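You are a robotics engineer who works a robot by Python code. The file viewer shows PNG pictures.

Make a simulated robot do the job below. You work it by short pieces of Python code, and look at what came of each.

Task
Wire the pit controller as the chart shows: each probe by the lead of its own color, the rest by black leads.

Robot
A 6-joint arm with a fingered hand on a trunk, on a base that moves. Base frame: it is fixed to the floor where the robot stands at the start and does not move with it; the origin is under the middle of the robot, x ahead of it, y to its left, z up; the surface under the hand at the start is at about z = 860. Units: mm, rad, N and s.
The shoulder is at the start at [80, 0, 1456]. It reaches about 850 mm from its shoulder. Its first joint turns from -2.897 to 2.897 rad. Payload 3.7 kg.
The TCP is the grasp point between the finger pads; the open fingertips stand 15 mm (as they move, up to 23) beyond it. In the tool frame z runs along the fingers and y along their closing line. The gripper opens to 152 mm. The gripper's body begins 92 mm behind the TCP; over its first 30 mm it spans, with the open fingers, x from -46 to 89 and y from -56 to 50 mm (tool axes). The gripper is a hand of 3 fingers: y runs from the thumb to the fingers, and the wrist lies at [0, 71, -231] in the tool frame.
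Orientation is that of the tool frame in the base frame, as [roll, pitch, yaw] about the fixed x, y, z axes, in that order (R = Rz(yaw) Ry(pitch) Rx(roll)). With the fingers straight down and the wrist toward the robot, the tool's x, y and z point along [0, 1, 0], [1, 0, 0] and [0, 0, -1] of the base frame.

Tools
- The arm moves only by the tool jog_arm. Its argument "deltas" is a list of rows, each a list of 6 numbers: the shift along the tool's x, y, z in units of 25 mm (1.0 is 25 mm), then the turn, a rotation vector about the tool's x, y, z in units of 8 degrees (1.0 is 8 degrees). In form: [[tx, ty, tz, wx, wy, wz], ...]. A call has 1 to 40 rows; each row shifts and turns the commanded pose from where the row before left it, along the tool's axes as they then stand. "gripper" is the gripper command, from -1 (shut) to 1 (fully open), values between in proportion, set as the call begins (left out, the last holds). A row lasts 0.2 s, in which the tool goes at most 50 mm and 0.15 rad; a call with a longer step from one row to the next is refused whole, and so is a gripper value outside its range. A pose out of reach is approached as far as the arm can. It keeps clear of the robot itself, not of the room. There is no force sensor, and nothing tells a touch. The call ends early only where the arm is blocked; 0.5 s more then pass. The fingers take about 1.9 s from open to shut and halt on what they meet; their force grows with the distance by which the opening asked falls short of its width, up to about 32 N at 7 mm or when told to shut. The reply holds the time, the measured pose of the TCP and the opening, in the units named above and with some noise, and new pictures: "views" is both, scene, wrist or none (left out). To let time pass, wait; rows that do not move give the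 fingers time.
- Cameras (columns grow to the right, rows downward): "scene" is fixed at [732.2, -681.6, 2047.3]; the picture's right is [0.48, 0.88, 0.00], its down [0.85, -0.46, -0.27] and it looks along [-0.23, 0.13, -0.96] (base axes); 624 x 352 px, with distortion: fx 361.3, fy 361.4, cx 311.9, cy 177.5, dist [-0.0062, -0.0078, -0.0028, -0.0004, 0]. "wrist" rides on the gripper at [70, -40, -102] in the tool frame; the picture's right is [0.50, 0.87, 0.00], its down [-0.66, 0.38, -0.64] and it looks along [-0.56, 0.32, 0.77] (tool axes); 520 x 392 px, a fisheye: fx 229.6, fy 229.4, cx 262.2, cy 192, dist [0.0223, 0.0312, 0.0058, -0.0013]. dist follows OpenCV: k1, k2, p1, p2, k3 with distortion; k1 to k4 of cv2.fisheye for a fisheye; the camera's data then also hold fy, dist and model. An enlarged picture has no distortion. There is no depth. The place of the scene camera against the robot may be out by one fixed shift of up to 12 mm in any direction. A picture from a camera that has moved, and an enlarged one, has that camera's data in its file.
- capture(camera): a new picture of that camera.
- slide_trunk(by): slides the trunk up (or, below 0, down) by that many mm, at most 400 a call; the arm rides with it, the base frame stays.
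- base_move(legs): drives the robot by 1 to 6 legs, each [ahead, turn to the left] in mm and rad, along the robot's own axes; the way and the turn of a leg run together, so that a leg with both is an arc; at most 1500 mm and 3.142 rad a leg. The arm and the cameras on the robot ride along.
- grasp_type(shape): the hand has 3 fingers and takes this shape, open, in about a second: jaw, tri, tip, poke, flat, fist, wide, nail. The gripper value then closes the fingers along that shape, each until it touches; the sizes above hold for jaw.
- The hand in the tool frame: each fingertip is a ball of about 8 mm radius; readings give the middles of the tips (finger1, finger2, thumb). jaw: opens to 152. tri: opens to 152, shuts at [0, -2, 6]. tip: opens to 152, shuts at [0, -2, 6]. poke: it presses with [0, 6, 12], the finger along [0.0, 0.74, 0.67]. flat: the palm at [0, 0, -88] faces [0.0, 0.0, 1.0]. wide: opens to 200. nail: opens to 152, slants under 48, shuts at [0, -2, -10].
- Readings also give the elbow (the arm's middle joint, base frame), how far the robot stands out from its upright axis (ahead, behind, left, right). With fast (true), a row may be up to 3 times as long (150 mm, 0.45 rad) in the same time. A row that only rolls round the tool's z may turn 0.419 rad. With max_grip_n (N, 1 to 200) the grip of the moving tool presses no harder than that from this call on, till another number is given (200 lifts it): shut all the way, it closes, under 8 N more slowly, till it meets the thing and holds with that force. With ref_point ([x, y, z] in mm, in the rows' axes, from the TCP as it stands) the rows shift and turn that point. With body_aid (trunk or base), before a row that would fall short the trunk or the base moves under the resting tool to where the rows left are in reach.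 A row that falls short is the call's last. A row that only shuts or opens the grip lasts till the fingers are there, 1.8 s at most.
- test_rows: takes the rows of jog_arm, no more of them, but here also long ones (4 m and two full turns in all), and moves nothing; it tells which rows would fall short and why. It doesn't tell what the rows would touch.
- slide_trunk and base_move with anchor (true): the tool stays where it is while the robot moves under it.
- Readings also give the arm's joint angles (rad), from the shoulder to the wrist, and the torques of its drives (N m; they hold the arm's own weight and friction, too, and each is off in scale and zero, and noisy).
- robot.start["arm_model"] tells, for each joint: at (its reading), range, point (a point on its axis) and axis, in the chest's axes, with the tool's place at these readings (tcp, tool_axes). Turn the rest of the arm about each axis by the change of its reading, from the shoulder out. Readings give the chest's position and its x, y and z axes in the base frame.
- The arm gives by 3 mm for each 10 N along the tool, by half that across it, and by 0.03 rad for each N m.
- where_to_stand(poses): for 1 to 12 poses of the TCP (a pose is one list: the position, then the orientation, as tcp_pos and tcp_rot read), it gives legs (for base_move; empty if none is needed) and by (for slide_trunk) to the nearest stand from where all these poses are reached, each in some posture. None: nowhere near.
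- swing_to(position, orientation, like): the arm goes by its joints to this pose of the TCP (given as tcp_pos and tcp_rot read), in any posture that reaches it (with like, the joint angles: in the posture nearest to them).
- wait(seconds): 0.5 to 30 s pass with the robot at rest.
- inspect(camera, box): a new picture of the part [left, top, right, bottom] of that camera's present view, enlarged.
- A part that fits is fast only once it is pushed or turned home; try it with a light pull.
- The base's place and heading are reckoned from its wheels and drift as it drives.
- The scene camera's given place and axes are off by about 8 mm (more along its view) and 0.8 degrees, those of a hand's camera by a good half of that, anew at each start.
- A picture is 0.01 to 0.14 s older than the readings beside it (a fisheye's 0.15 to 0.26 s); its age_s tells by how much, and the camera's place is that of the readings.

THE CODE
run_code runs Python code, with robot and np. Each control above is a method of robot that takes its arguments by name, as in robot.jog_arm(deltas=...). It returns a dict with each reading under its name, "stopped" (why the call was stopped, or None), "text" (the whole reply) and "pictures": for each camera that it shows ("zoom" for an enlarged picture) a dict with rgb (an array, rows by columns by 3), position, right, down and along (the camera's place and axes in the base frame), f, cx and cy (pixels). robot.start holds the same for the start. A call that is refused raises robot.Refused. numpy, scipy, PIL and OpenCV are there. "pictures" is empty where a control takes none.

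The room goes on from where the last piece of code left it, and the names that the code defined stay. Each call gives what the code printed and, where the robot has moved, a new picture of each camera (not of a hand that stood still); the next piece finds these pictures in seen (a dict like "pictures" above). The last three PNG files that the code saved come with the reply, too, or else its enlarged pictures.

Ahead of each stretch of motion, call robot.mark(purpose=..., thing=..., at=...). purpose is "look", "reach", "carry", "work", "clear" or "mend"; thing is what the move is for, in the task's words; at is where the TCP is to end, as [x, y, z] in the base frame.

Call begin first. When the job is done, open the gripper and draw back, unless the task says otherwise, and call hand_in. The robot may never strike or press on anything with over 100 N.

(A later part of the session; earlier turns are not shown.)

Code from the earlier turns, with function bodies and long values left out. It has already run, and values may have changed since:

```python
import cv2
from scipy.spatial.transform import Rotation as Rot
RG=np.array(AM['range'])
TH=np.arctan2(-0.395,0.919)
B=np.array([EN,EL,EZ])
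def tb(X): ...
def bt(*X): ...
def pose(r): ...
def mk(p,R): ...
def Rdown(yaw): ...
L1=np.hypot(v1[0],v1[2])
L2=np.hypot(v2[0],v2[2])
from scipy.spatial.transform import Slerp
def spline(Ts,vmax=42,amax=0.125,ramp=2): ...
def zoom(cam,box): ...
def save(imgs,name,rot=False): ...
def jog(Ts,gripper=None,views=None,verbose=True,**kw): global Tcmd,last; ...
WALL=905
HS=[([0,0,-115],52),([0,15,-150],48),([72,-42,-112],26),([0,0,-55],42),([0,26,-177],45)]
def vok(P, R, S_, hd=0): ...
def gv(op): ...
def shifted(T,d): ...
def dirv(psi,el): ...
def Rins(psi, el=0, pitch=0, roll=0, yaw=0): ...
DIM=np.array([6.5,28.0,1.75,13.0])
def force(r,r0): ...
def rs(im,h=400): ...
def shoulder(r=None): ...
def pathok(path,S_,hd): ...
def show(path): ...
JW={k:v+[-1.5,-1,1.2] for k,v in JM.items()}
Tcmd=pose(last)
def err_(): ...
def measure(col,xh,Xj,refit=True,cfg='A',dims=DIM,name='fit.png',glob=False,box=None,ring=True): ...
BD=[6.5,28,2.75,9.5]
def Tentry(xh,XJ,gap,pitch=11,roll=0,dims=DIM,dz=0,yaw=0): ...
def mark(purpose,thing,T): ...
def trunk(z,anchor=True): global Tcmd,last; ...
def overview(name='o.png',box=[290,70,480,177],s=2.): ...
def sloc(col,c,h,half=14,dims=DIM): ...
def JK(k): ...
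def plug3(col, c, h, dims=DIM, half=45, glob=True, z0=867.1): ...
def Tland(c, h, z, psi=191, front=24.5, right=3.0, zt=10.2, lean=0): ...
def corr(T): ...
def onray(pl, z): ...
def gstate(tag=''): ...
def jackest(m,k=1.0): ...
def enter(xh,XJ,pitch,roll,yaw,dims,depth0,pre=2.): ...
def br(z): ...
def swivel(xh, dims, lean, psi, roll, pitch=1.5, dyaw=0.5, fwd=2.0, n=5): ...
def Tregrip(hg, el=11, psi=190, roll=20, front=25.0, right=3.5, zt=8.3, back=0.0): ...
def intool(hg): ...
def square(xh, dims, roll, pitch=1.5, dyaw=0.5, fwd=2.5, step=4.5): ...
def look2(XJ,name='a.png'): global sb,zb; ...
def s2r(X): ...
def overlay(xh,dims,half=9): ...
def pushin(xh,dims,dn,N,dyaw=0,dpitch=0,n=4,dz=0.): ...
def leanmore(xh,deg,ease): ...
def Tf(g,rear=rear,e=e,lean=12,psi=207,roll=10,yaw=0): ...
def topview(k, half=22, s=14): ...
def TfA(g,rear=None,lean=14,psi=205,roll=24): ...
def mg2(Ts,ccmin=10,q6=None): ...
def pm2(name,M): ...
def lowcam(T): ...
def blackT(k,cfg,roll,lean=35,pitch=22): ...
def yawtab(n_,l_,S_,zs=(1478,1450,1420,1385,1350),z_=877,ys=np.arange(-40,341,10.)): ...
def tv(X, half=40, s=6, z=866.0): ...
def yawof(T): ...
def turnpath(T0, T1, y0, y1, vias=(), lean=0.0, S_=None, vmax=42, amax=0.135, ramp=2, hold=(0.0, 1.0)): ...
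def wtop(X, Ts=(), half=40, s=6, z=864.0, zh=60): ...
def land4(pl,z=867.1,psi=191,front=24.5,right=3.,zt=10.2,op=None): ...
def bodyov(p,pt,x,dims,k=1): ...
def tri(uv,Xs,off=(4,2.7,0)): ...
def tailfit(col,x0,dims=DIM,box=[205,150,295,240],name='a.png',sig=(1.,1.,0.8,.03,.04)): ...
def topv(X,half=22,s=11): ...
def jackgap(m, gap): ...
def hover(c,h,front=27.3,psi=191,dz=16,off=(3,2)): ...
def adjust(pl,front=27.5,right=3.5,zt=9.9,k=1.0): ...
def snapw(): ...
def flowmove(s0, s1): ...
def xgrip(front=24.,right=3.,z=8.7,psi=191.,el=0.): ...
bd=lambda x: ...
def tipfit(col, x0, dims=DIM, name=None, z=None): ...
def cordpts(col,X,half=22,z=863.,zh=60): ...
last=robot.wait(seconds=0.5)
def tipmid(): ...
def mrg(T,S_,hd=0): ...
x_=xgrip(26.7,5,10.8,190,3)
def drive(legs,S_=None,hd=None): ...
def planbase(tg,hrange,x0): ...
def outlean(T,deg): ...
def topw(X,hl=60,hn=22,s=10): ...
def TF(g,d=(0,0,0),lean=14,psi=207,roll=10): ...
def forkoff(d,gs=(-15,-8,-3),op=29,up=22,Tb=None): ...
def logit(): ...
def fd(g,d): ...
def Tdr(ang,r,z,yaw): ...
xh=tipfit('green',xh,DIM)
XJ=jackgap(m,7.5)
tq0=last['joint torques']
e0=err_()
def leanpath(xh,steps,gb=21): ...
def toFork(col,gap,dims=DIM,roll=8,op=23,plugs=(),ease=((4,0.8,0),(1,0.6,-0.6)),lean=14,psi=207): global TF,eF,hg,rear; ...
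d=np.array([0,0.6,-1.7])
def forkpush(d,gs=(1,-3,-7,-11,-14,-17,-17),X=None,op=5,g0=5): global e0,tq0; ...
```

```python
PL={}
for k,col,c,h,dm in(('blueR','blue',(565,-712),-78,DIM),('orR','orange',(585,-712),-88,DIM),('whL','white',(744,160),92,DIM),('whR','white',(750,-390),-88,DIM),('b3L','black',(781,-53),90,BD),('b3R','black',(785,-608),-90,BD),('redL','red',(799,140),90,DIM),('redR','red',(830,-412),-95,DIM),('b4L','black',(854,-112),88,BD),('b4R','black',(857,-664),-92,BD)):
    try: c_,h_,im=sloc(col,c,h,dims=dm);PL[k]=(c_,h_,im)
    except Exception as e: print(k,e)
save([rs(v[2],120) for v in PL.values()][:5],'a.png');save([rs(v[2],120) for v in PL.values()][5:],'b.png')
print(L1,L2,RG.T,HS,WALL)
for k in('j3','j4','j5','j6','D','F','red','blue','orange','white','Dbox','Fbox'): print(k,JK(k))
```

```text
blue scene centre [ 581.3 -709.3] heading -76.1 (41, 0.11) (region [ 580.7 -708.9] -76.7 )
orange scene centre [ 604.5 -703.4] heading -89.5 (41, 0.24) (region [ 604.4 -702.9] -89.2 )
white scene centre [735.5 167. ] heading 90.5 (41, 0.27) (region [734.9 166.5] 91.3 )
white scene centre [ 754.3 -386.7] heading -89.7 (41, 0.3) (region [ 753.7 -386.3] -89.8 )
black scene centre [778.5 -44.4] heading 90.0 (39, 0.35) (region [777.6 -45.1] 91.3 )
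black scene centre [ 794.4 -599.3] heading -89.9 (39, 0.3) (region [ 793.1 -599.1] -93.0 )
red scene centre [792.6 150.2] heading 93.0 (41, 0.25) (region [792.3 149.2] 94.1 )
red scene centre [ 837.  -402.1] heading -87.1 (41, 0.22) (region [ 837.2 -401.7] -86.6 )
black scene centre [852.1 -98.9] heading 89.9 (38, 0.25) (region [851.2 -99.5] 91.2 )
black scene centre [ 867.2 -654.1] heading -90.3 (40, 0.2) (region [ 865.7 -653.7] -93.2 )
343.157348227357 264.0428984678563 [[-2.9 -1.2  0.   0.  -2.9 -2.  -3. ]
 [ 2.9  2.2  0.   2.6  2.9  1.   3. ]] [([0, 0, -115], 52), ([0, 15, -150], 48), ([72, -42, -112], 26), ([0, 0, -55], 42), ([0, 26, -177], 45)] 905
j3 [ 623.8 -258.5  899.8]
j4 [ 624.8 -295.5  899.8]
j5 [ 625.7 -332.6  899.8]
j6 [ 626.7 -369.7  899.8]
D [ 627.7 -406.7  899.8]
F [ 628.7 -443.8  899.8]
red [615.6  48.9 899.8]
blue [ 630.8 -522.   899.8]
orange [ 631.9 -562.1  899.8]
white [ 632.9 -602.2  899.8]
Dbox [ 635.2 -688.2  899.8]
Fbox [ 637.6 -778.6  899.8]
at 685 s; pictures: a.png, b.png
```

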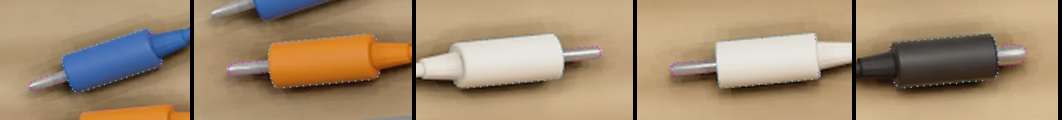

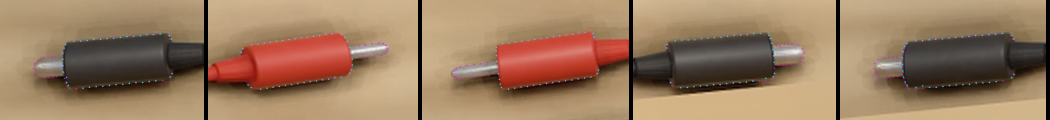

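```python
GN=np.arange(200,361,40.);GL=np.arange(100,-601,-50.);GZ=np.array([1478,1440,1400,1350,1300.])
GS=np.array([[n_,l_,z_] for n_ in GN for l_ in GL for z_ in GZ])
def mmap(Ts):
    o=np.full(len(GS),9.)
    for T in Ts:
        m,cc,cp,cw,q=vok(tb(T[:3,3]),B@T[:3,:3],GS,0);m=np.where((cc>8)&(cp>0)&(cw>3),m,np.minimum(m,-0.01));o=np.minimum(o,m)
    return o.reshape(len(GN),len(GL),len(GZ))
def pickT(c,h,psi=191): T=Tland(c,h,867.1,psi,26,3,8);return [T,shifted(T,(0,0,16))]
def insT(k,ro,pit=4,dims=DIM):
    X=JK(k)+[2,3,0.5];return [Tentry(x_,X,8,pit,ro,dims,yaw=1),Tentry(x_,X,-2,pit,ro,dims,yaw=1),Tentry(xgrip(26,5,13,190,14),X,-6,3,ro,dims,yaw=1)]
def rowstr(M): return ' | '.join(''.join('.' if v<0.04 else str(min(9,int(v*10))) for v in r_) for r_ in M)
print('n',GN,'l',GL[0],'..',GL[-1],'step 50')
MM={}
for k,c,h in(('whL',(742,167),90),('redL',(793,150),93),('b3L',(778,-44),90),('b4L',(810,-110),90),('R-250,0',(790,-250),0),('R-350,-45',(785,-350),-45),('R-450,-60',(780,-450),-60),('whR',(770,-387),-90),('b3R',(780,-599),-90),('blueR',(570,-700),-76),('blueR2',(540,-600),-76),('orL',(540,-300),100),('orL2',(480,-230),60)):
    MM[k]=mmap(pickT(c,h));print('%-10s'%k,rowstr(MM[k].max(2)))
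for k in('red','j3','j4','j5','j6','D','F','blue','orange','white','Dbox','Fbox'):
    for ro in(15,0,-15):
        MM[k,ro]=mmap(insT(k,ro,4 if ro>0 else 8,BD if k[0] in'DF' else DIM));print('%-6s %3d'%(k,ro),rowstr(MM[k,ro].max(2)))
```

```text
n [200. 240. 280. 320. 360.] l 100.0 .. -600.0 step 50
whL        ...112......... | ..01233........ | ..023343....... | ..1244552...... | ..1345555......
redL       1...0.......... | 1...01......... | 1..0122........ | 1..02334....... | 0..123443......
b3L        3321...01...... | 43320..1220.... | 5431...12330... | 6431..023444... | 6431..0234553..
b4L        .13210......... | 443311..012.... | 554321..0123... | 655320..12333.. | 665320..133442.
R-250,0    ....1221....... | .0354444321.... | 355555443221... | 6666655433211.. | 67766654432211.
R-350,-45  ............... | ............... | ....1010....... | ..01221110..... | .2332222211....
R-450,-60  ............... | ............... | ............... | .....11.0...... | ....11110111...
whR        ............... | ............... | ............... | ............... | ...............
b3R        ............... | ............... | ............... | ............... | ...............
blueR      ............1.. | .........11.... | ........01..... | .......20...... | ......324......
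blueR2     .........1..... | ............... | ............... | ....113........ | ...2240........
orL        45577774....... | 45666776....... | 45555676....... | 44445565....... | 343344652......
orL2       65420.146766555 | 76542.156665555 | 876530155654444 | 77765204554.... | 666554.444.....
red     15 55433333220.... | 54432222320.... | 54332111231.... | 543211111220... | 443210000121...
red      0 543322211...... | 543211121...... | 5421100110..... | 53210...10..... | 5310...........
red    -15 5322120........ | 432100......... | 4210........... | 320............ | 31.............
j3      15 56776655443.... | 45676654433.... | 3456665443..... | 3345665432..... | 223465553......
j3       0 68987765432221. | 678876543221121 | 56787754321...1 | 3567665421..... | 235655532......
j3     -15 9999765432221.. | 9999764321110.. | 8998764310..0.. | 688776421....0. | 46766631.......
j4      15 4567766554..... | 4556766544..... | 3445766543..... | 234566654...... | 123356554......
j4       0 67898765433222. | 56788765432.... | 45677765421.... | 3456766532..... | 224565553......
j4     -15 7999876433221.. | 7999875432111.. | 78988754210..0. | 5787775320..... | 357766531......
j5      15 445677665...... | 345677655...... | 234566655...... | 223456665...... | 112345555......
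j5       0 56789876543.... | 4667987654..... | 3456877653..... | 2345766643..... | 123466554......
j5     -15 7899987543222.. | 789998754321... | 67898875321...0 | 4678777531..... | 235776642......
j6      15 24567772....... | 33456763....... | 23345666....... | 12234566....... | 112234652......
j6       0 4568998765..... | 4567898764..... | 345678776...... | 223467666...... | 112346555......
j6     -15 67899986543.... | 67899986532.... | 6679988643..... | 3568877642..... | 124676664......
D       15 .345631........ | 0345562........ | 2234454........ | 12234461....... | 11123356.......
D        0 44668987....... | 345678873...... | 234567876...... | 123456766...... | 112245655......
D      -15 5678999765..... | 5678999764..... | 4678998764..... | 345788776...... | 123577666......
F       15 ..44........... | .23432......... | .223431........ | 1122342........ | 01112342.......
F        0 1456788........ | 34466784....... | 23345686....... | 12234577....... | 011234661......
F      -15 457799987...... | 457799987...... | 346789987...... | 234578877...... | 012357766......
blue    15 ............... | ............... | ....2.......... | ...122......... | ..01122........
blue     0 ............... | ..333.......... | .223344........ | .1122333....... | .0011233.......
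blue   -15 .356786........ | .356787........ | 13457895....... | 01345685....... | .00134670......
orange  15 ............... | ............... | ....0.......... | ............... | ...1112........
orange   0 ............... | ....1.......... | ...223......... | .011223........ | ..011223.......
orange -15 ..444.......... | .14545......... | .234555........ | .1134453....... | ..0123451......
white   15 ............... | ......1........ | ............... | .....1......... | .....0.........
white    0 ............... | ............... | ............... | ...112......... | ...0112........
white  -15 ............... | ............... | ..22333........ | .0122333....... | ...01223.......
Dbox    15 ............... | ........2...... | ............... | .......2....... | ...............
Dbox     0 ............... | ............... | ......1........ | .....12........ | ...............
Dbox   -15 ............... | ............... | ............... | .....2......... | ....011........
Fbox    15 ............... | .........0..... | .........0..... | ........1...... | ...............
Fbox     0 ............... | ............... | ........2...... | ............... | ...............
Fbox   -15 ............... | ............... | ............... | ......0........ | ...............
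at 685 s; pictures: none, as the robot has not moved
```

```python
save([tv((320,130),120,3.2)],'b.png')
c,h,im=sloc('yellow',(347,196),-95)
Th=shifted(mk(bt(316,154,892),Rdown(TH+np.radians(245))),(0,1,2))
mark('reach','yellow lead cord',shifted(Th,(0,0,-16)))
path=spline([Tcmd,mk(bt(470,-60,936),Slerp([0,1],Rot.from_matrix([Tcmd[:3,:3],Th[:3,:3]]))(0.4).as_matrix()),shifted(Th,(12,-18,12)),Th],vmax=44,ramp=2);assert show(path)
jog(path,gripper=gv(16))
P,hc=cordpts('yellow',(314,152),half=14)
save([wtop((320,175),[(mk(bt(np.r_[P,876]),Tcmd[:3,:3]),8.2)],60,4.5,z=863,zh=110),tv((320,175),60,4.5)],'a.png')
```

```text
yellow scene centre [347.2 192.6] heading -87.0 (41, 0.26) (region [346.2 193.5] -87.8 )
rows 12 margin 0.44 at 10 chart 136 probes 141 wall 321 jump 0.15 q end [-1.75, 0.03, 0.0, 1.63, -0.69, -1.56, -1.71]
stopped None | tcp(t) [315.9 153.5 900.8] err(t) [-0.1 -1.5  6.8] roterr deg [ 1.   0.3 -0.2] open 14.2 t 687.3
cord at [321.7 150.2] dir 77 2868
at 687 s; pictures: scene, wrist, b.png, a.png
```

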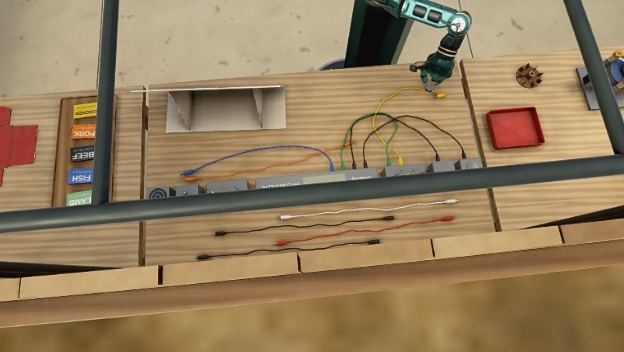

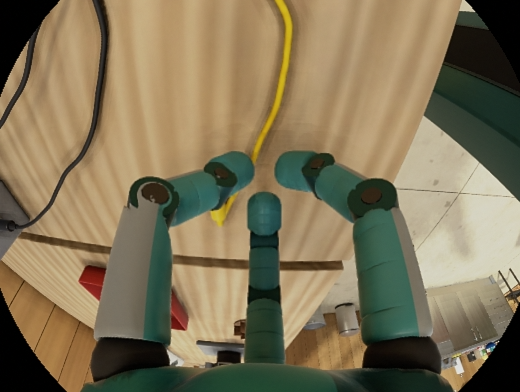

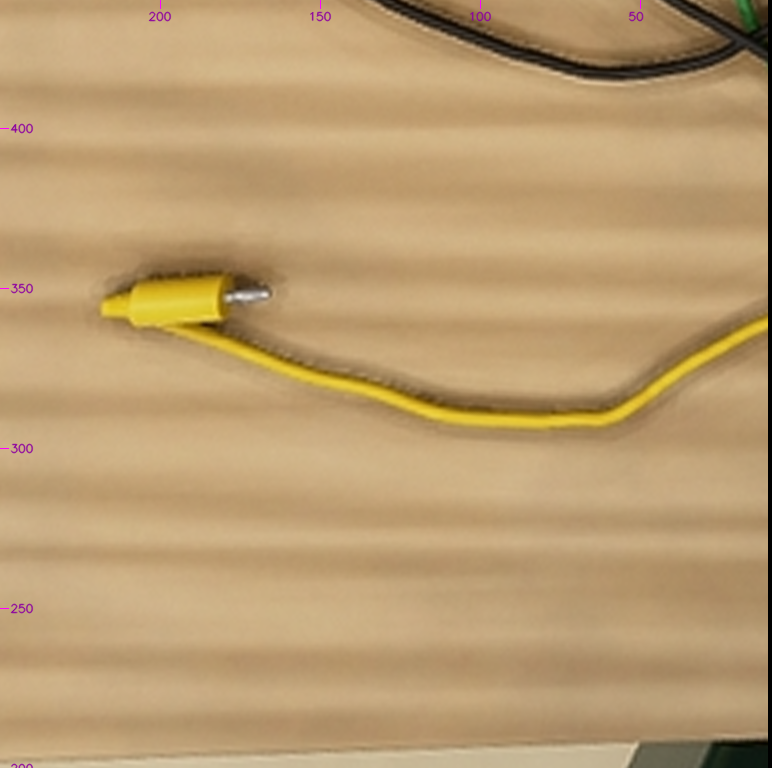

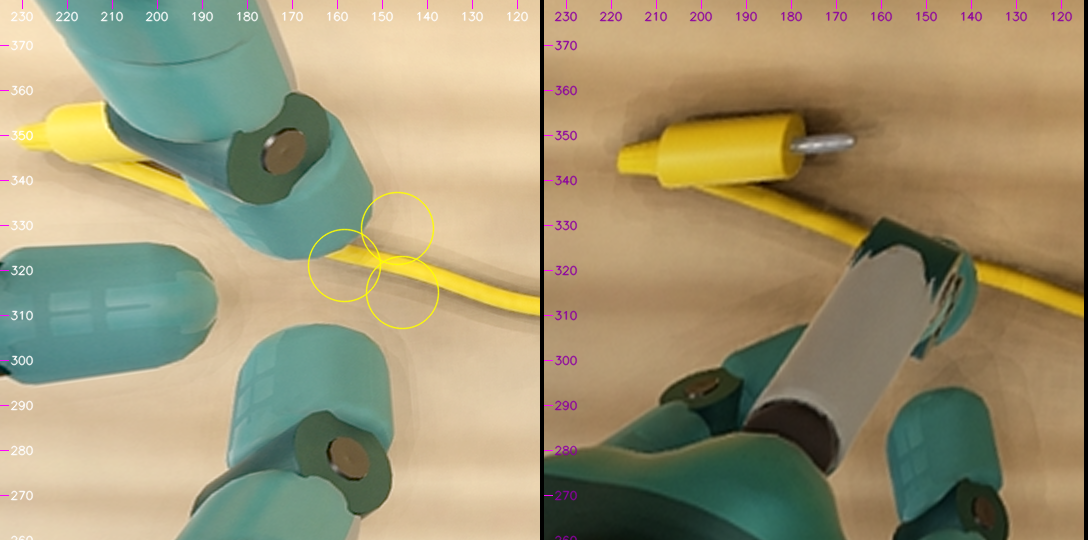

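```python
last=robot.wait(seconds=0.5);print(tb(pose(last)[:3,3]),err_(),shoulder(),last['joint angles'])
P,hc=cordpts('yellow',(318,140),half=14)
im=wtop((320,130),[],100,3,z=863,zh=190)
save([im,tv((320,130),100,3)],'a.png')
```

```text
[316.  153.6 900.9] [ 0.  -1.4  6.9] (array([  90.7,  -76.9, 1477.9]), np.float64(-41.842040141996534)) [-1.733, 0.01, 0.0, 1.67, -0.674, -1.564, -1.728]
cord at [319.9 139.4] dir 73 4043
at 688 s; pictures: scene, wrist, a.png
```

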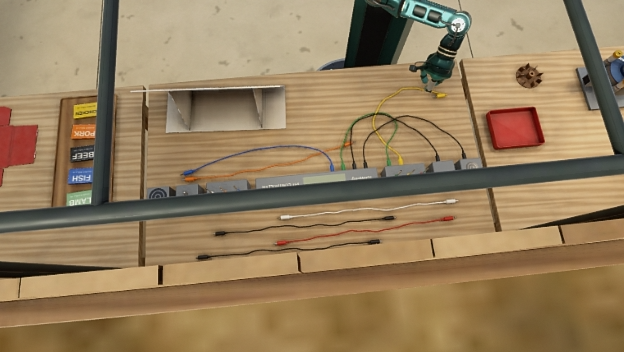

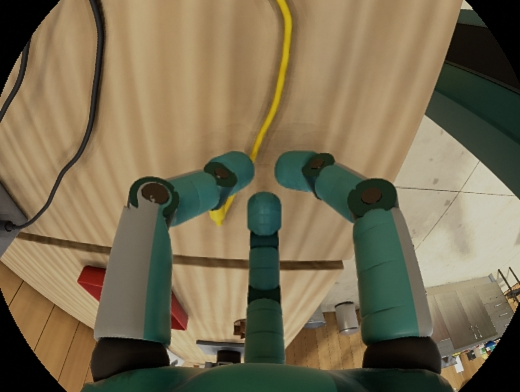

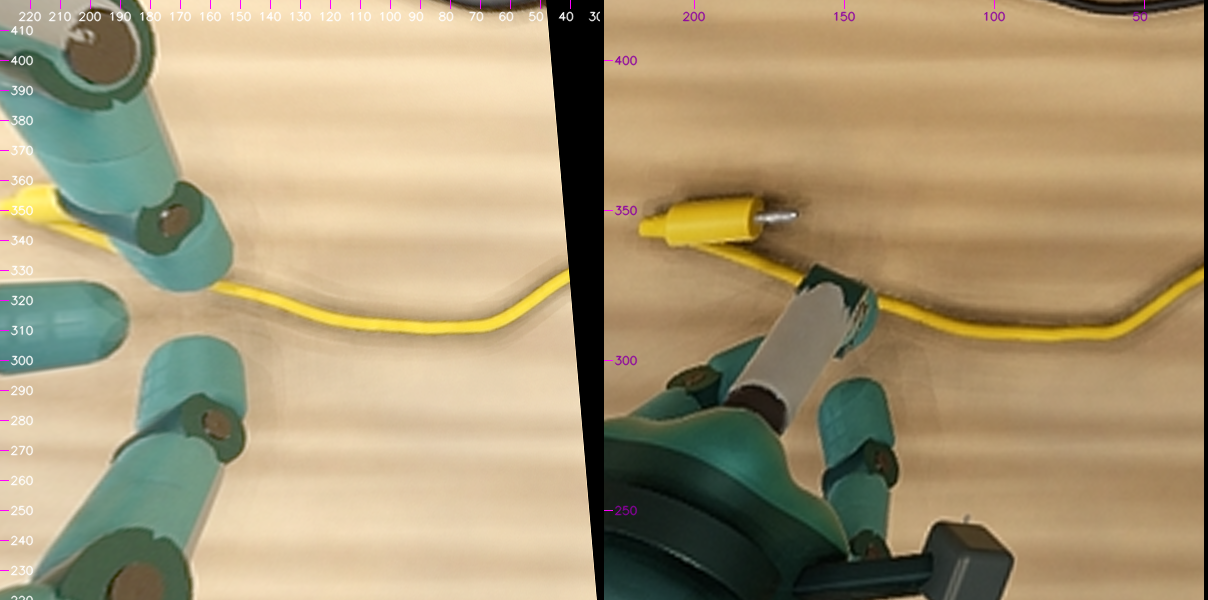

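```python
def pressdown(P,zs,Fz=3.2,R=None):
    # lower onto a cord in small steps, till the drives show a light press
    global tq0
    R=Tcmd[:3,:3] if R is None else R;e=err_();Tq=lambda z:shifted(mk(bt(np.r_[P,z]),R),-e)
    jog([Tq(zs[0]+6),Tq(zs[0])],gripper=-1,max_grip_n=10,verbose=False);tq0=last['joint torques']
    for z in zs[1:]:
        jog([Tq(z)],verbose=False);F=force(last,tq0);print('z %.1f'%z,tb(pose(last)[:3,3]),F)
        if F[2]<-Fz: break
mark('work','yellow lead cord',mk(bt(250,128,880),Tcmd[:3,:3]))
pressdown(np.array([324.,150.]),(886,882,879.5,877.5,876))
T0=Tcmd.copy()
path=spline([T0,shifted(T0,(-30,-1,0)),shifted(T0,(-56,-6,0)),shifted(T0,(-72,-24,0))],vmax=14,ramp=1);assert show(path)
jog(path,gripper=-1);print(force(last,tq0))
save([tv((290,160),80,4)],'a.png')
```

```text
z 882.0 [323.4 150.9 879.4] [-1.3  0.2  2.7]
z 879.5 [323.7 150.2 879.1] [-0.2 -0.1 -1.9]
z 877.5 [323.5 150.6 878.7] [-1.4  1.  -5.1]
rows 7 margin 0.41 at 6 chart 340 probes 309 wall 536 jump 0.04 q end [-1.91, -0.12, -0.0, 1.7, -0.7, -1.6, -1.54]
stopped None | tcp(t) [254.4 129.3 878.3] err(t) [2.5 1.9 7.7] roterr deg [ 1.6  0.  -0.3] open 0.1 t 693.0
[-2.  -3.7 -6.3]
at 694 s; pictures: scene, wrist, a.png
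```

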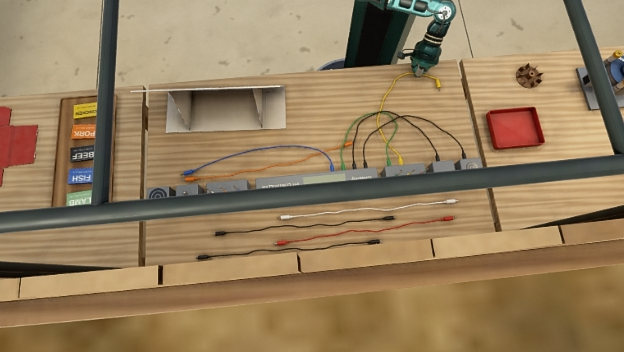

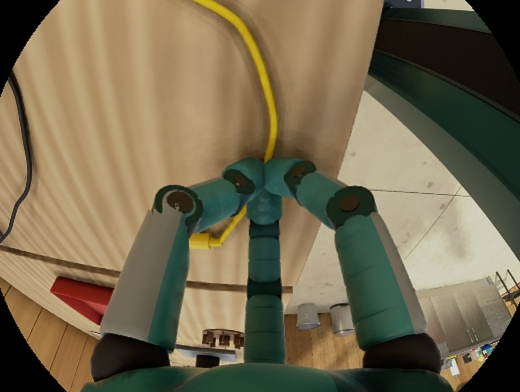

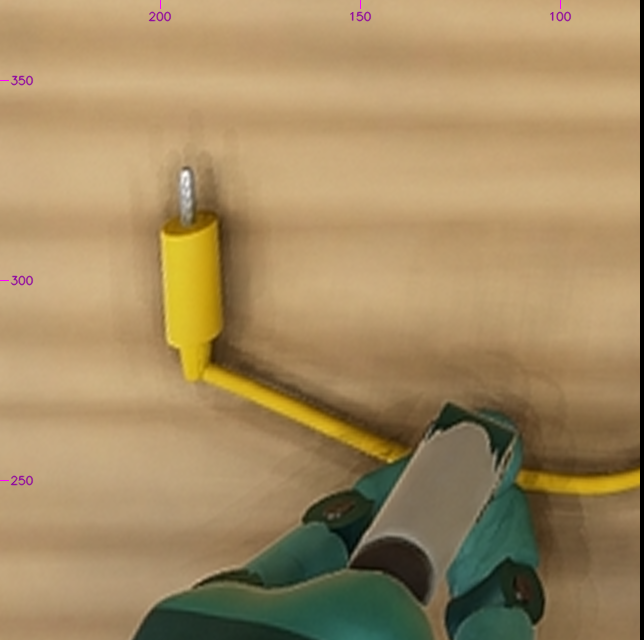

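```python
T0=Tcmd.copy();dd=dirv(np.radians(-105),0)
path=[shifted(T0,dd*s_+[0,0,z_]) for s_,z_ in((5,0.5),(14,0.8),(23,0.8),(27,0.8),(27.5,6),(27.5,14))];assert show(path)
jog(path,gripper=-1)
save([tv((280,160),70,4)],'a.png')
c,h,im=sloc('yellow',(290,184),35);save([im],'b.png')
yawtab(c[0]-10,c[1]-5,shoulder()[0],zs=(1478,),ys=np.arange(160,300,10.))
```

```text
rows 6 margin 0.38 at 5 chart 330 probes 366 wall 602 jump 0.03 q end [-1.89, -0.21, -0.0, 1.83, -0.7, -1.63, -1.58]
stopped None | tcp(t) [243.9 100.  889.4] err(t) [-0.9 -0.8  4.8] roterr deg [ 1.3  0.3 -0.3] open 0.1 t 697.2
yellow scene centre [283.6 177.1] heading 34.8 (37, 0.52) (region [283.3 176.6] 33.5 )
yaw   160 180 200 220 240 260 280
1478  . . . . . 0 1 2 3 4 5 6 7 7
at 698 s; pictures: scene, wrist, a.png, b.png
```

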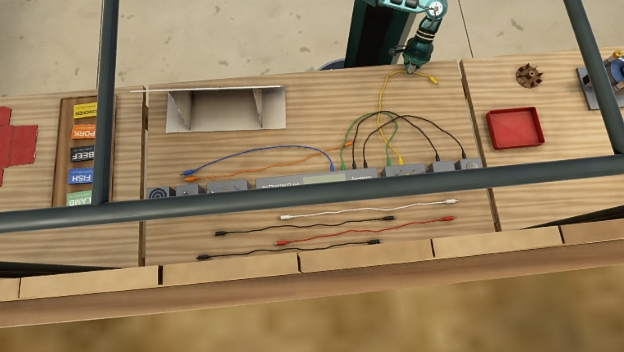

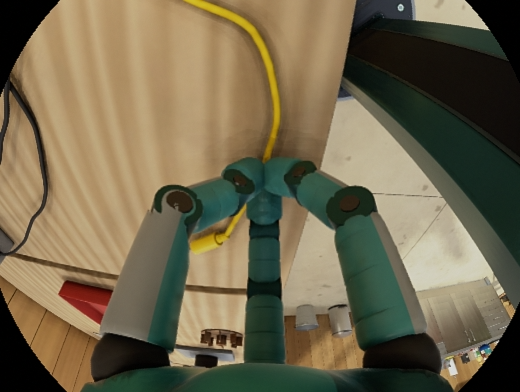

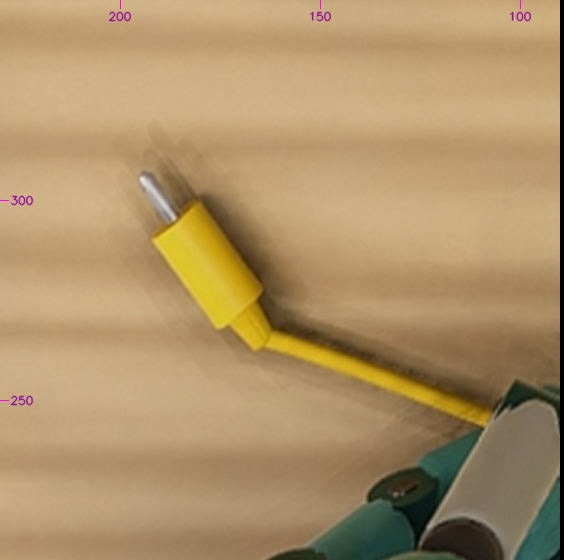

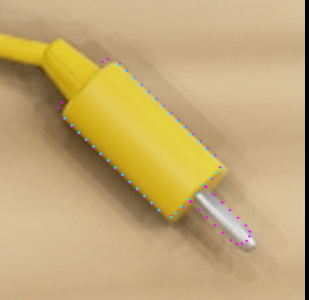

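```python
c=c+[2,6]
Th=shifted(Tland(c,h,867.1,191,26,3,10),np.array([0,0,17])-err_())
mark('reach','yellow lead, free plug',shifted(Th,(0,0,-19)))
path=spline([Tcmd,shifted(Tcmd,(10,35,7)),Th],vmax=22,ramp=1);assert show(path)
jog(path,gripper=gv(29))
pl=plug3('yellow',c,h,z0=867.1,glob=True)
Tl=Tland(onray(pl,pl['z']),pl['h'],pl['z'],191,26.5,3,9.5)
save([pl['im'],wtop(pl['c']-[8,6],[(Tl,22.5),(Tl,13)],45,6,z=863,zh=80)],'a.png')
```

```text
rows 6 margin 0.18 at 5 chart 332 probes 358 wall 578 jump 0.08 q end [-1.89, 0.1, 0.0, 1.52, -0.68, -1.82, -1.34]
stopped None | tcp(t) [274.3 177.2 895.5] err(t) [-0.8 -1.9  6.2] roterr deg [1.2 0.5 0.2] open 29.1 t 699.5
yellow (289.2,182.5,868.7) h 35.1 | in tool: front 29.1 right 4.8 z 26.9 psi 192.5 (41, 0.09)
at 699 s; pictures: scene, wrist, a.png
```

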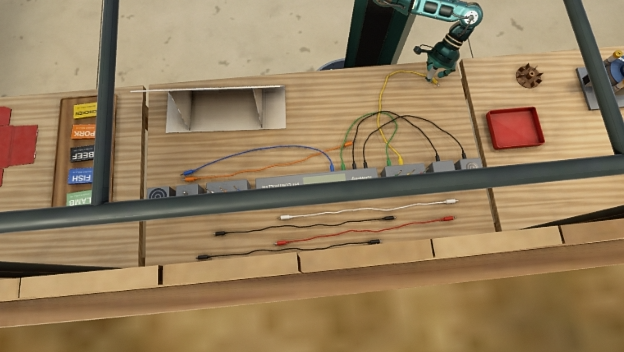

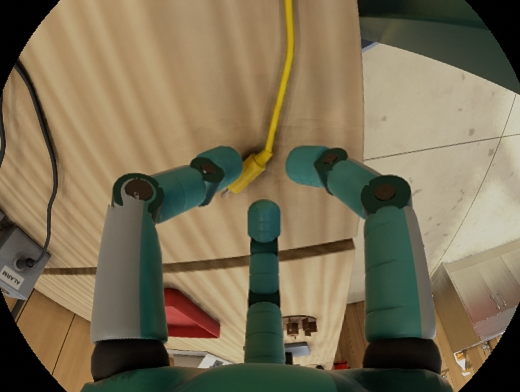

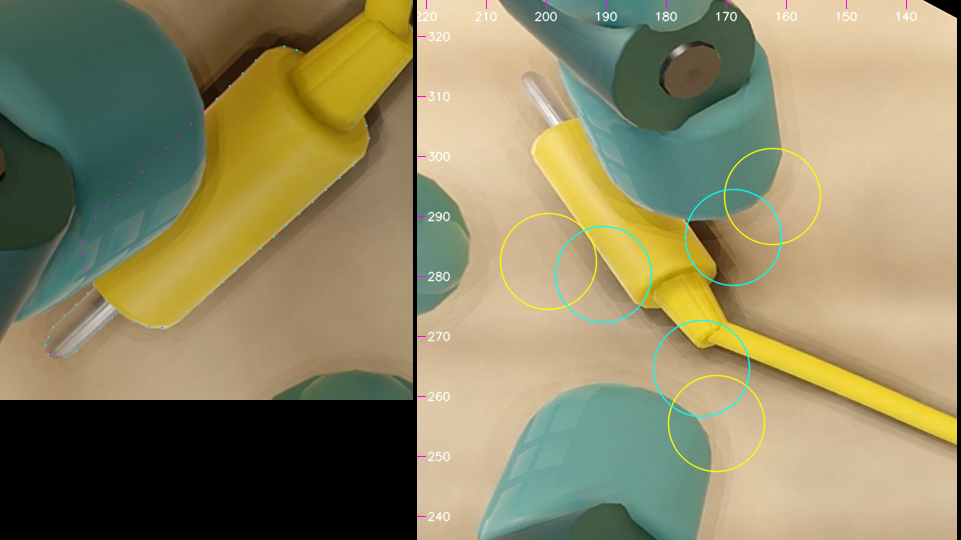

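```python
tq0=last['joint torques'];e0=err_()
land4(pl,z=867.6,psi=191,front=25.3,right=3.3,zt=7.9);print(force(last,tq0),err_()-e0)
pl=plug3('yellow',onray(pl,867.6),pl['h'],z0=867.5,glob=True);save([pl['im']],'a.png')
```

```text
rows 4 margin 0.20 at 0 chart 380 probes 356 wall 575 jump 0.05 q end [-1.89, 0.14, 0.0, 1.39, -0.68, -1.78, -1.27]
stopped None | tcp(t) [277.7 180.7 876.7] err(t) [-1.4 -0.8  7.4] roterr deg [1.3 0.7 0. ] open 29.0 t 700.6
[-0.7  0.4 -0.9] [-0.5  1.1  1.2]
yellow (288.3,183.4,868.3) h 35.4 | in tool: front 24.3 right 3.9 z 8.3 psi 190.5 (50, 0.24)
at 701 s; pictures: scene, wrist, a.png
```

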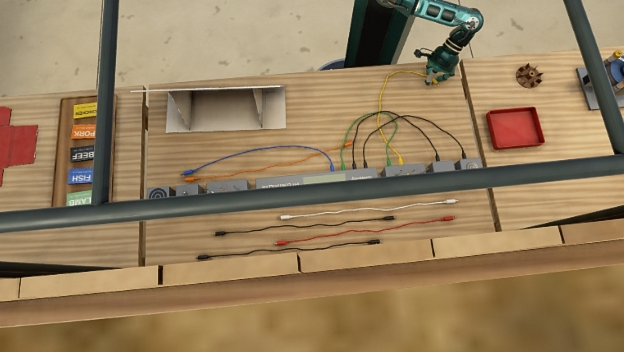

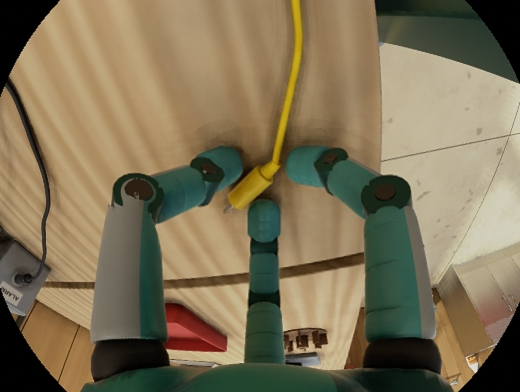

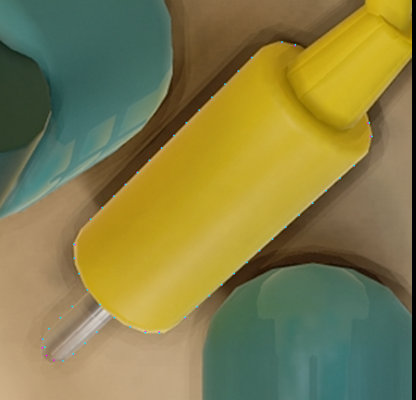

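```python
def pinch4(d,N=6):
    Tq=shifted(Tcmd,d);jog([Tq,Tq.copy(),Tq.copy(),Tq.copy(),Tq.copy()],gripper=gv(7.5),max_grip_n=N,verbose=False);gstate('shut');print(force(last,tq0))
def lift(col,dims,zs=(2,5,11,18),x0=None):
    global xh
    i1=zoom('wrist',[205,150,295,240])['rgb']
    path=[shifted(Tcmd,(0,0,z)) for z in zs];show(path)
    jog(path,gripper=gv(7.5),max_grip_n=7,verbose=False);gstate('up')
    save([br(i1),br(zoom('wrist',[205,150,295,240]))],'b.png')
    xh=tipfit(col,xgrip(25.3,4.8,10.2,189,2.5) if x0 is None else x0,dims,name='a.png')
a_=dirv(np.radians(pl['h']),0);l_=np.array([-a_[1],a_[0],0])
pinch4(-a_*0.7-l_*0.3+[0,0,-0.8])
XJ=JK('j5')+[1.8,2.0,0.8];mark('carry','yellow lead, free plug',Tentry(x_,XJ,0,4,15,DIM))
lift('yellow',DIM)
```

```text
shut open 17.3 tips [[9.9, 5.8, 3.7], [-10.8, 6.8, 5.7], [0.0, -15.7, 5.6]] d23 25.0 z 876.1 err 7.6
[-1.6 -0.4 -0.5]
rows 4 margin 0.17 at 3 chart 382 probes 356 wall 575 jump 0.03 q end [-1.89, 0.13, 0.0, 1.47, -0.69, -1.83, -1.32]
up open 17.3 tips [[8.1, 4.7, 2.9], [-9.4, 5.4, 3.3], [0.0, -15.7, 5.6]] d23 23.2 z 891.9 err 5.4
front 25.7 right 5.5 z 9.9 psi 188.4 el -0.3 (23, 0.51) tip [-37.5 -11.1   9.9]
at 703 s; pictures: scene, wrist, b.png, a.png
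```

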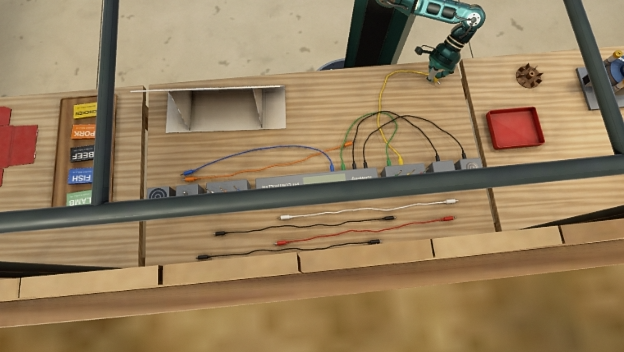

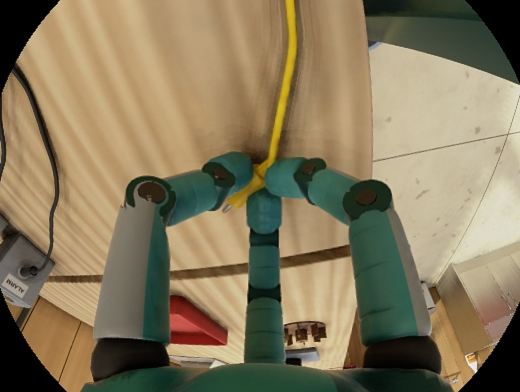

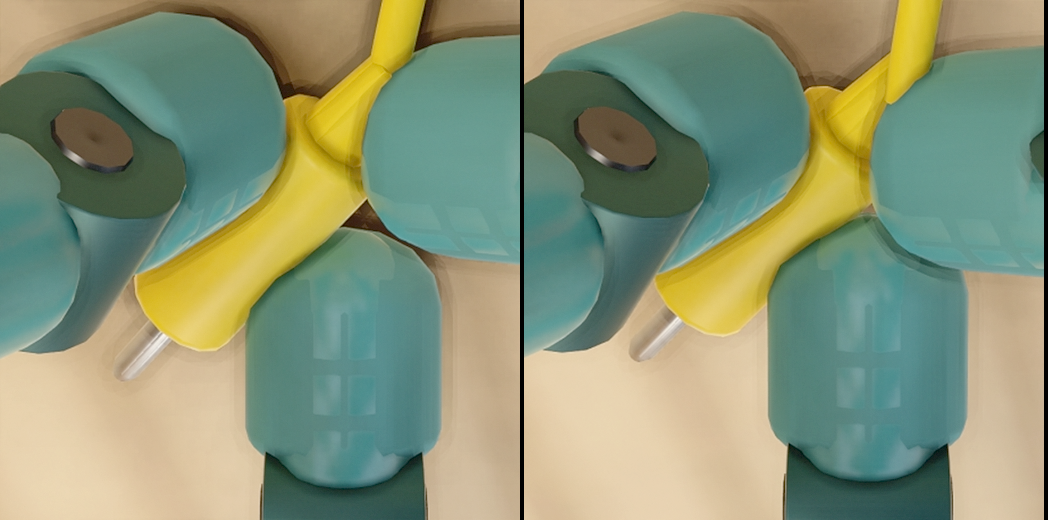

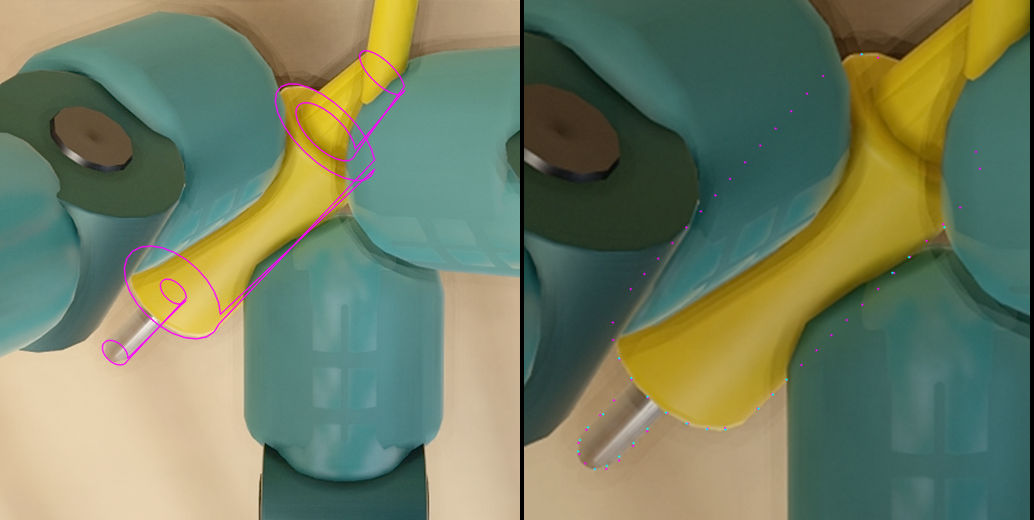

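```python
def Tv(n_,l_,z_,yaw,lean=0,psi=189):
    # upright hand at this yaw, leaning back about the plug's cross axis
    return mk(bt(n_,l_,z_),Rins(psi,0,lean,0,yaw-psi))
keys=[Tcmd,Tv(290,150,935,236,3),Tv(330,50,1010,240,10),Tv(370,-90,1010,214,12),Tv(430,-215,965,196,8)]
path=spline(keys,vmax=34,amax=0.11,ramp=3);print(show(path),np.round(pathok(path,*shoulder())[0],2))
assert show(path)
jog(path);gstate()
xh=tipfit('yellow',xh,DIM,name='a.png')
overview('o.png')
```

```text
rows 18 margin 0.17 at 0 chart 67 probes 258 wall 439 jump 0.16 q end [-0.48, 0.01, 0.0, 1.9, -0.55, -1.42, -2.11]
True [0.2 0.2 0.2 0.2 0.2 0.2 0.3 0.2 0.2 0.2 0.2 0.2 0.3 0.4 0.5 0.6 0.6 0.6]
rows 18 margin 0.17 at 0 chart 67 probes 258 wall 439 jump 0.16 q end [-0.48, 0.01, 0.0, 1.9, -0.55, -1.42, -2.11]
stopped None | tcp(t) [ 430.2 -218.1  961.8] err(t) [ 0.2 -3.1 -3.2] roterr deg [ 1.2  0.4 -0.1] open 17.1 t 707.0
 open 17.1 tips [[8.1, 4.7, 2.9], [-9.4, 5.4, 3.3], [-0.6, -15.6, 5.0]] d23 22.8 z 961.8 err -3.2
front 25.7 right 5.8 z 10.0 psi 188.2 el -0.4 (25, 0.38) tip [-37.5 -11.3   9.9]
at 707 s; pictures: scene, wrist, a.png, o.png
```

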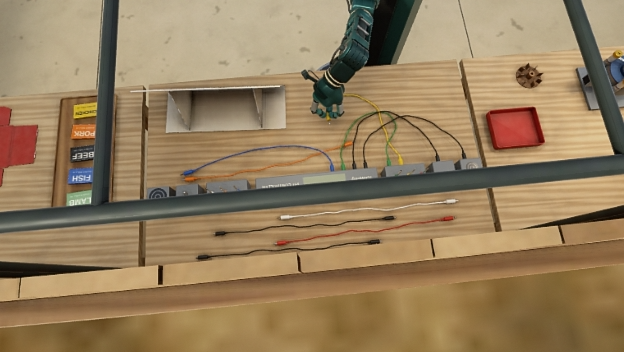

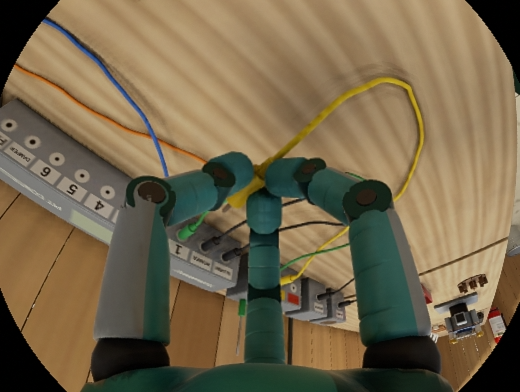

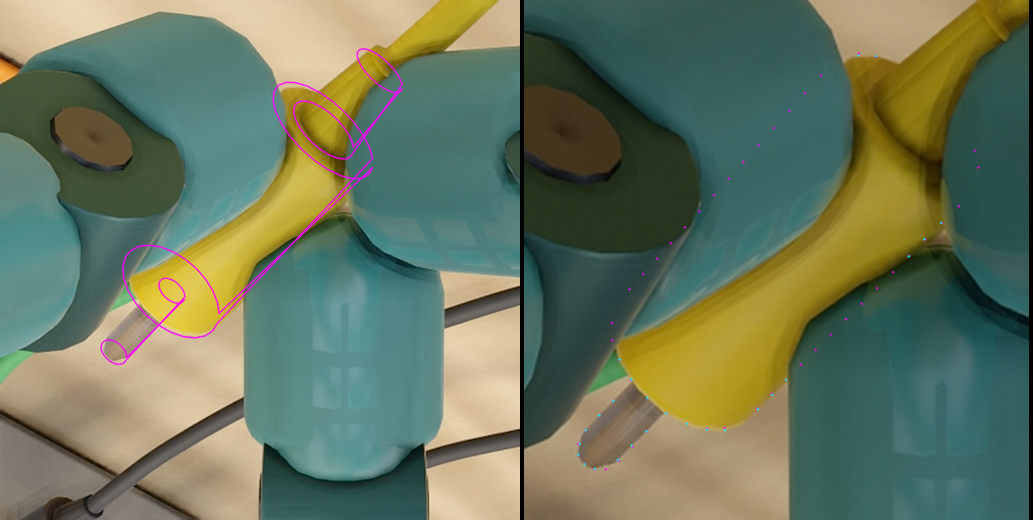

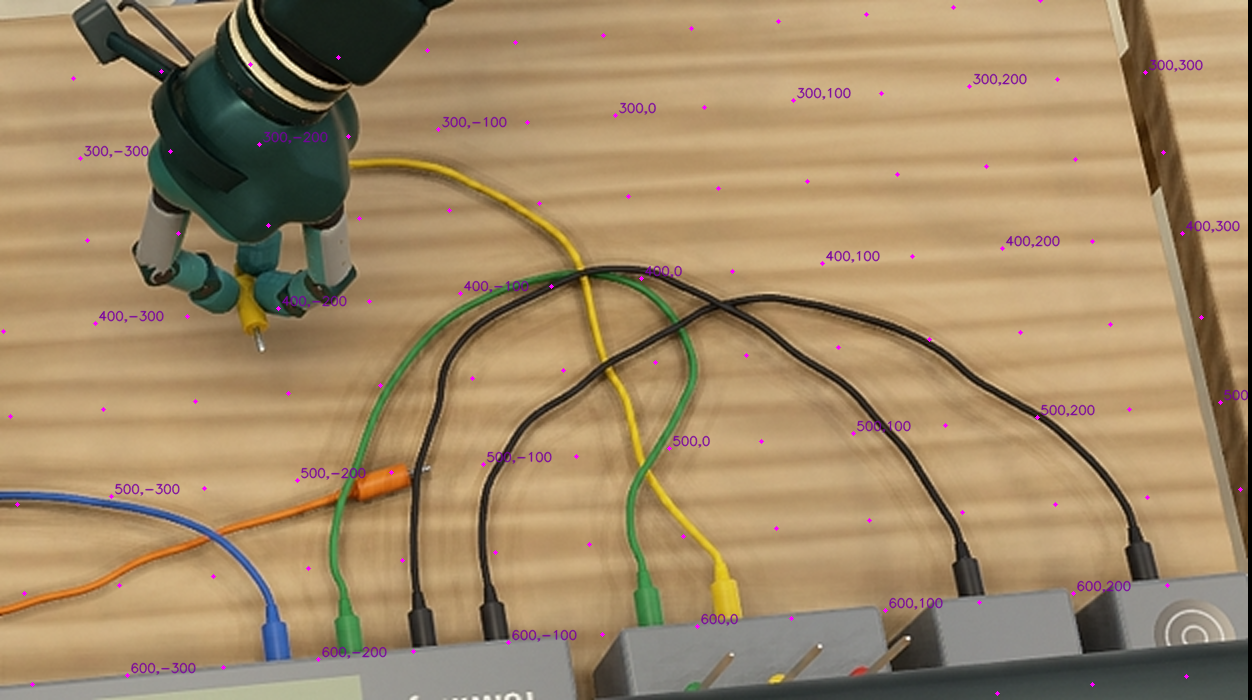

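```python
RO=15
trunk(1440,anchor=False);print(err_())
Tp=shifted(Tentry(xh,XJ,10,4,RO,DIM,yaw=1.0),(1,2,4.5))
path=spline([Tcmd,Tv(490,-275,925,189,6),shifted(Tp,(-22,6,4)),Tp],vmax=17,amax=0.1,ramp=2);assert show(path)
jog(path);gstate()
xh=tipfit('yellow',xh,DIM)
m=measure('yellow',xh,XJ,refit=False,dims=DIM,box=[185,160,275,250],name='a.png')
def topj(k,hl=75,off=37):
    # top view with the jacks' places marked (from the seated plugs' line)
    X=np.array([JK(k)[0]-25,JK(k)[1]+off,901.8]);im=br(topw(X,hl=hl,s=10)).copy()
    for kk in JW:
        x=int((JK(kk)[1]-0.25-X[1]+hl)*10)
        if 0<x<im.shape[1]: cv2.line(im,(x,405),(x,440),(255,0,255),1);cv2.putText(im,'%d'%x,(x+4,435),0,0.5,(140,0,160),1,cv2.LINE_AA)
    return im
save([topj('j5',hl=90,off=50)],'b.png');overview('o.png')
```

```text
trunk [  90.7  -75.9 1441.3] stopped None tool moved [ -1.9  -1.4 -37.4]
[-1.7 -4.5 -2.7]
rows 14 margin 0.23 at 13 chart 35 probes 140 wall 281 jump 0.18 q end [-0.25, 0.8, 0.0, 0.62, -0.34, -1.09, -2.06]
stopped None | tcp(t) [ 578.5 -328.6  906. ] err(t) [-0.7 -3.  -7.6] roterr deg [ 1.   0.6 -0. ] open 17.1 t 711.1
 open 17.1 tips [[8.1, 4.7, 2.9], [-9.4, 5.4, 3.3], [-0.6, -15.6, 5.0]] d23 22.8 z 906.0 err -7.6
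front 26.0 right 5.8 z 10.3 psi 188.2 el -0.4 (26, 0.38) tip [-37.8 -11.3  10.2]
front [-24.9  -9.4  10.3] psi 188.2 el -0.4 tip [-37.8 -11.3  10.2] (26, 0.42)
jack [ 625.8 -333.5  900.4] (50, 27, 0.26) tip-jack [-7.8  2.2 -3.6] plug yaw -0.2 pitch 3.6
at 711 s; pictures: scene, wrist, a.png, b.png, o.png
```

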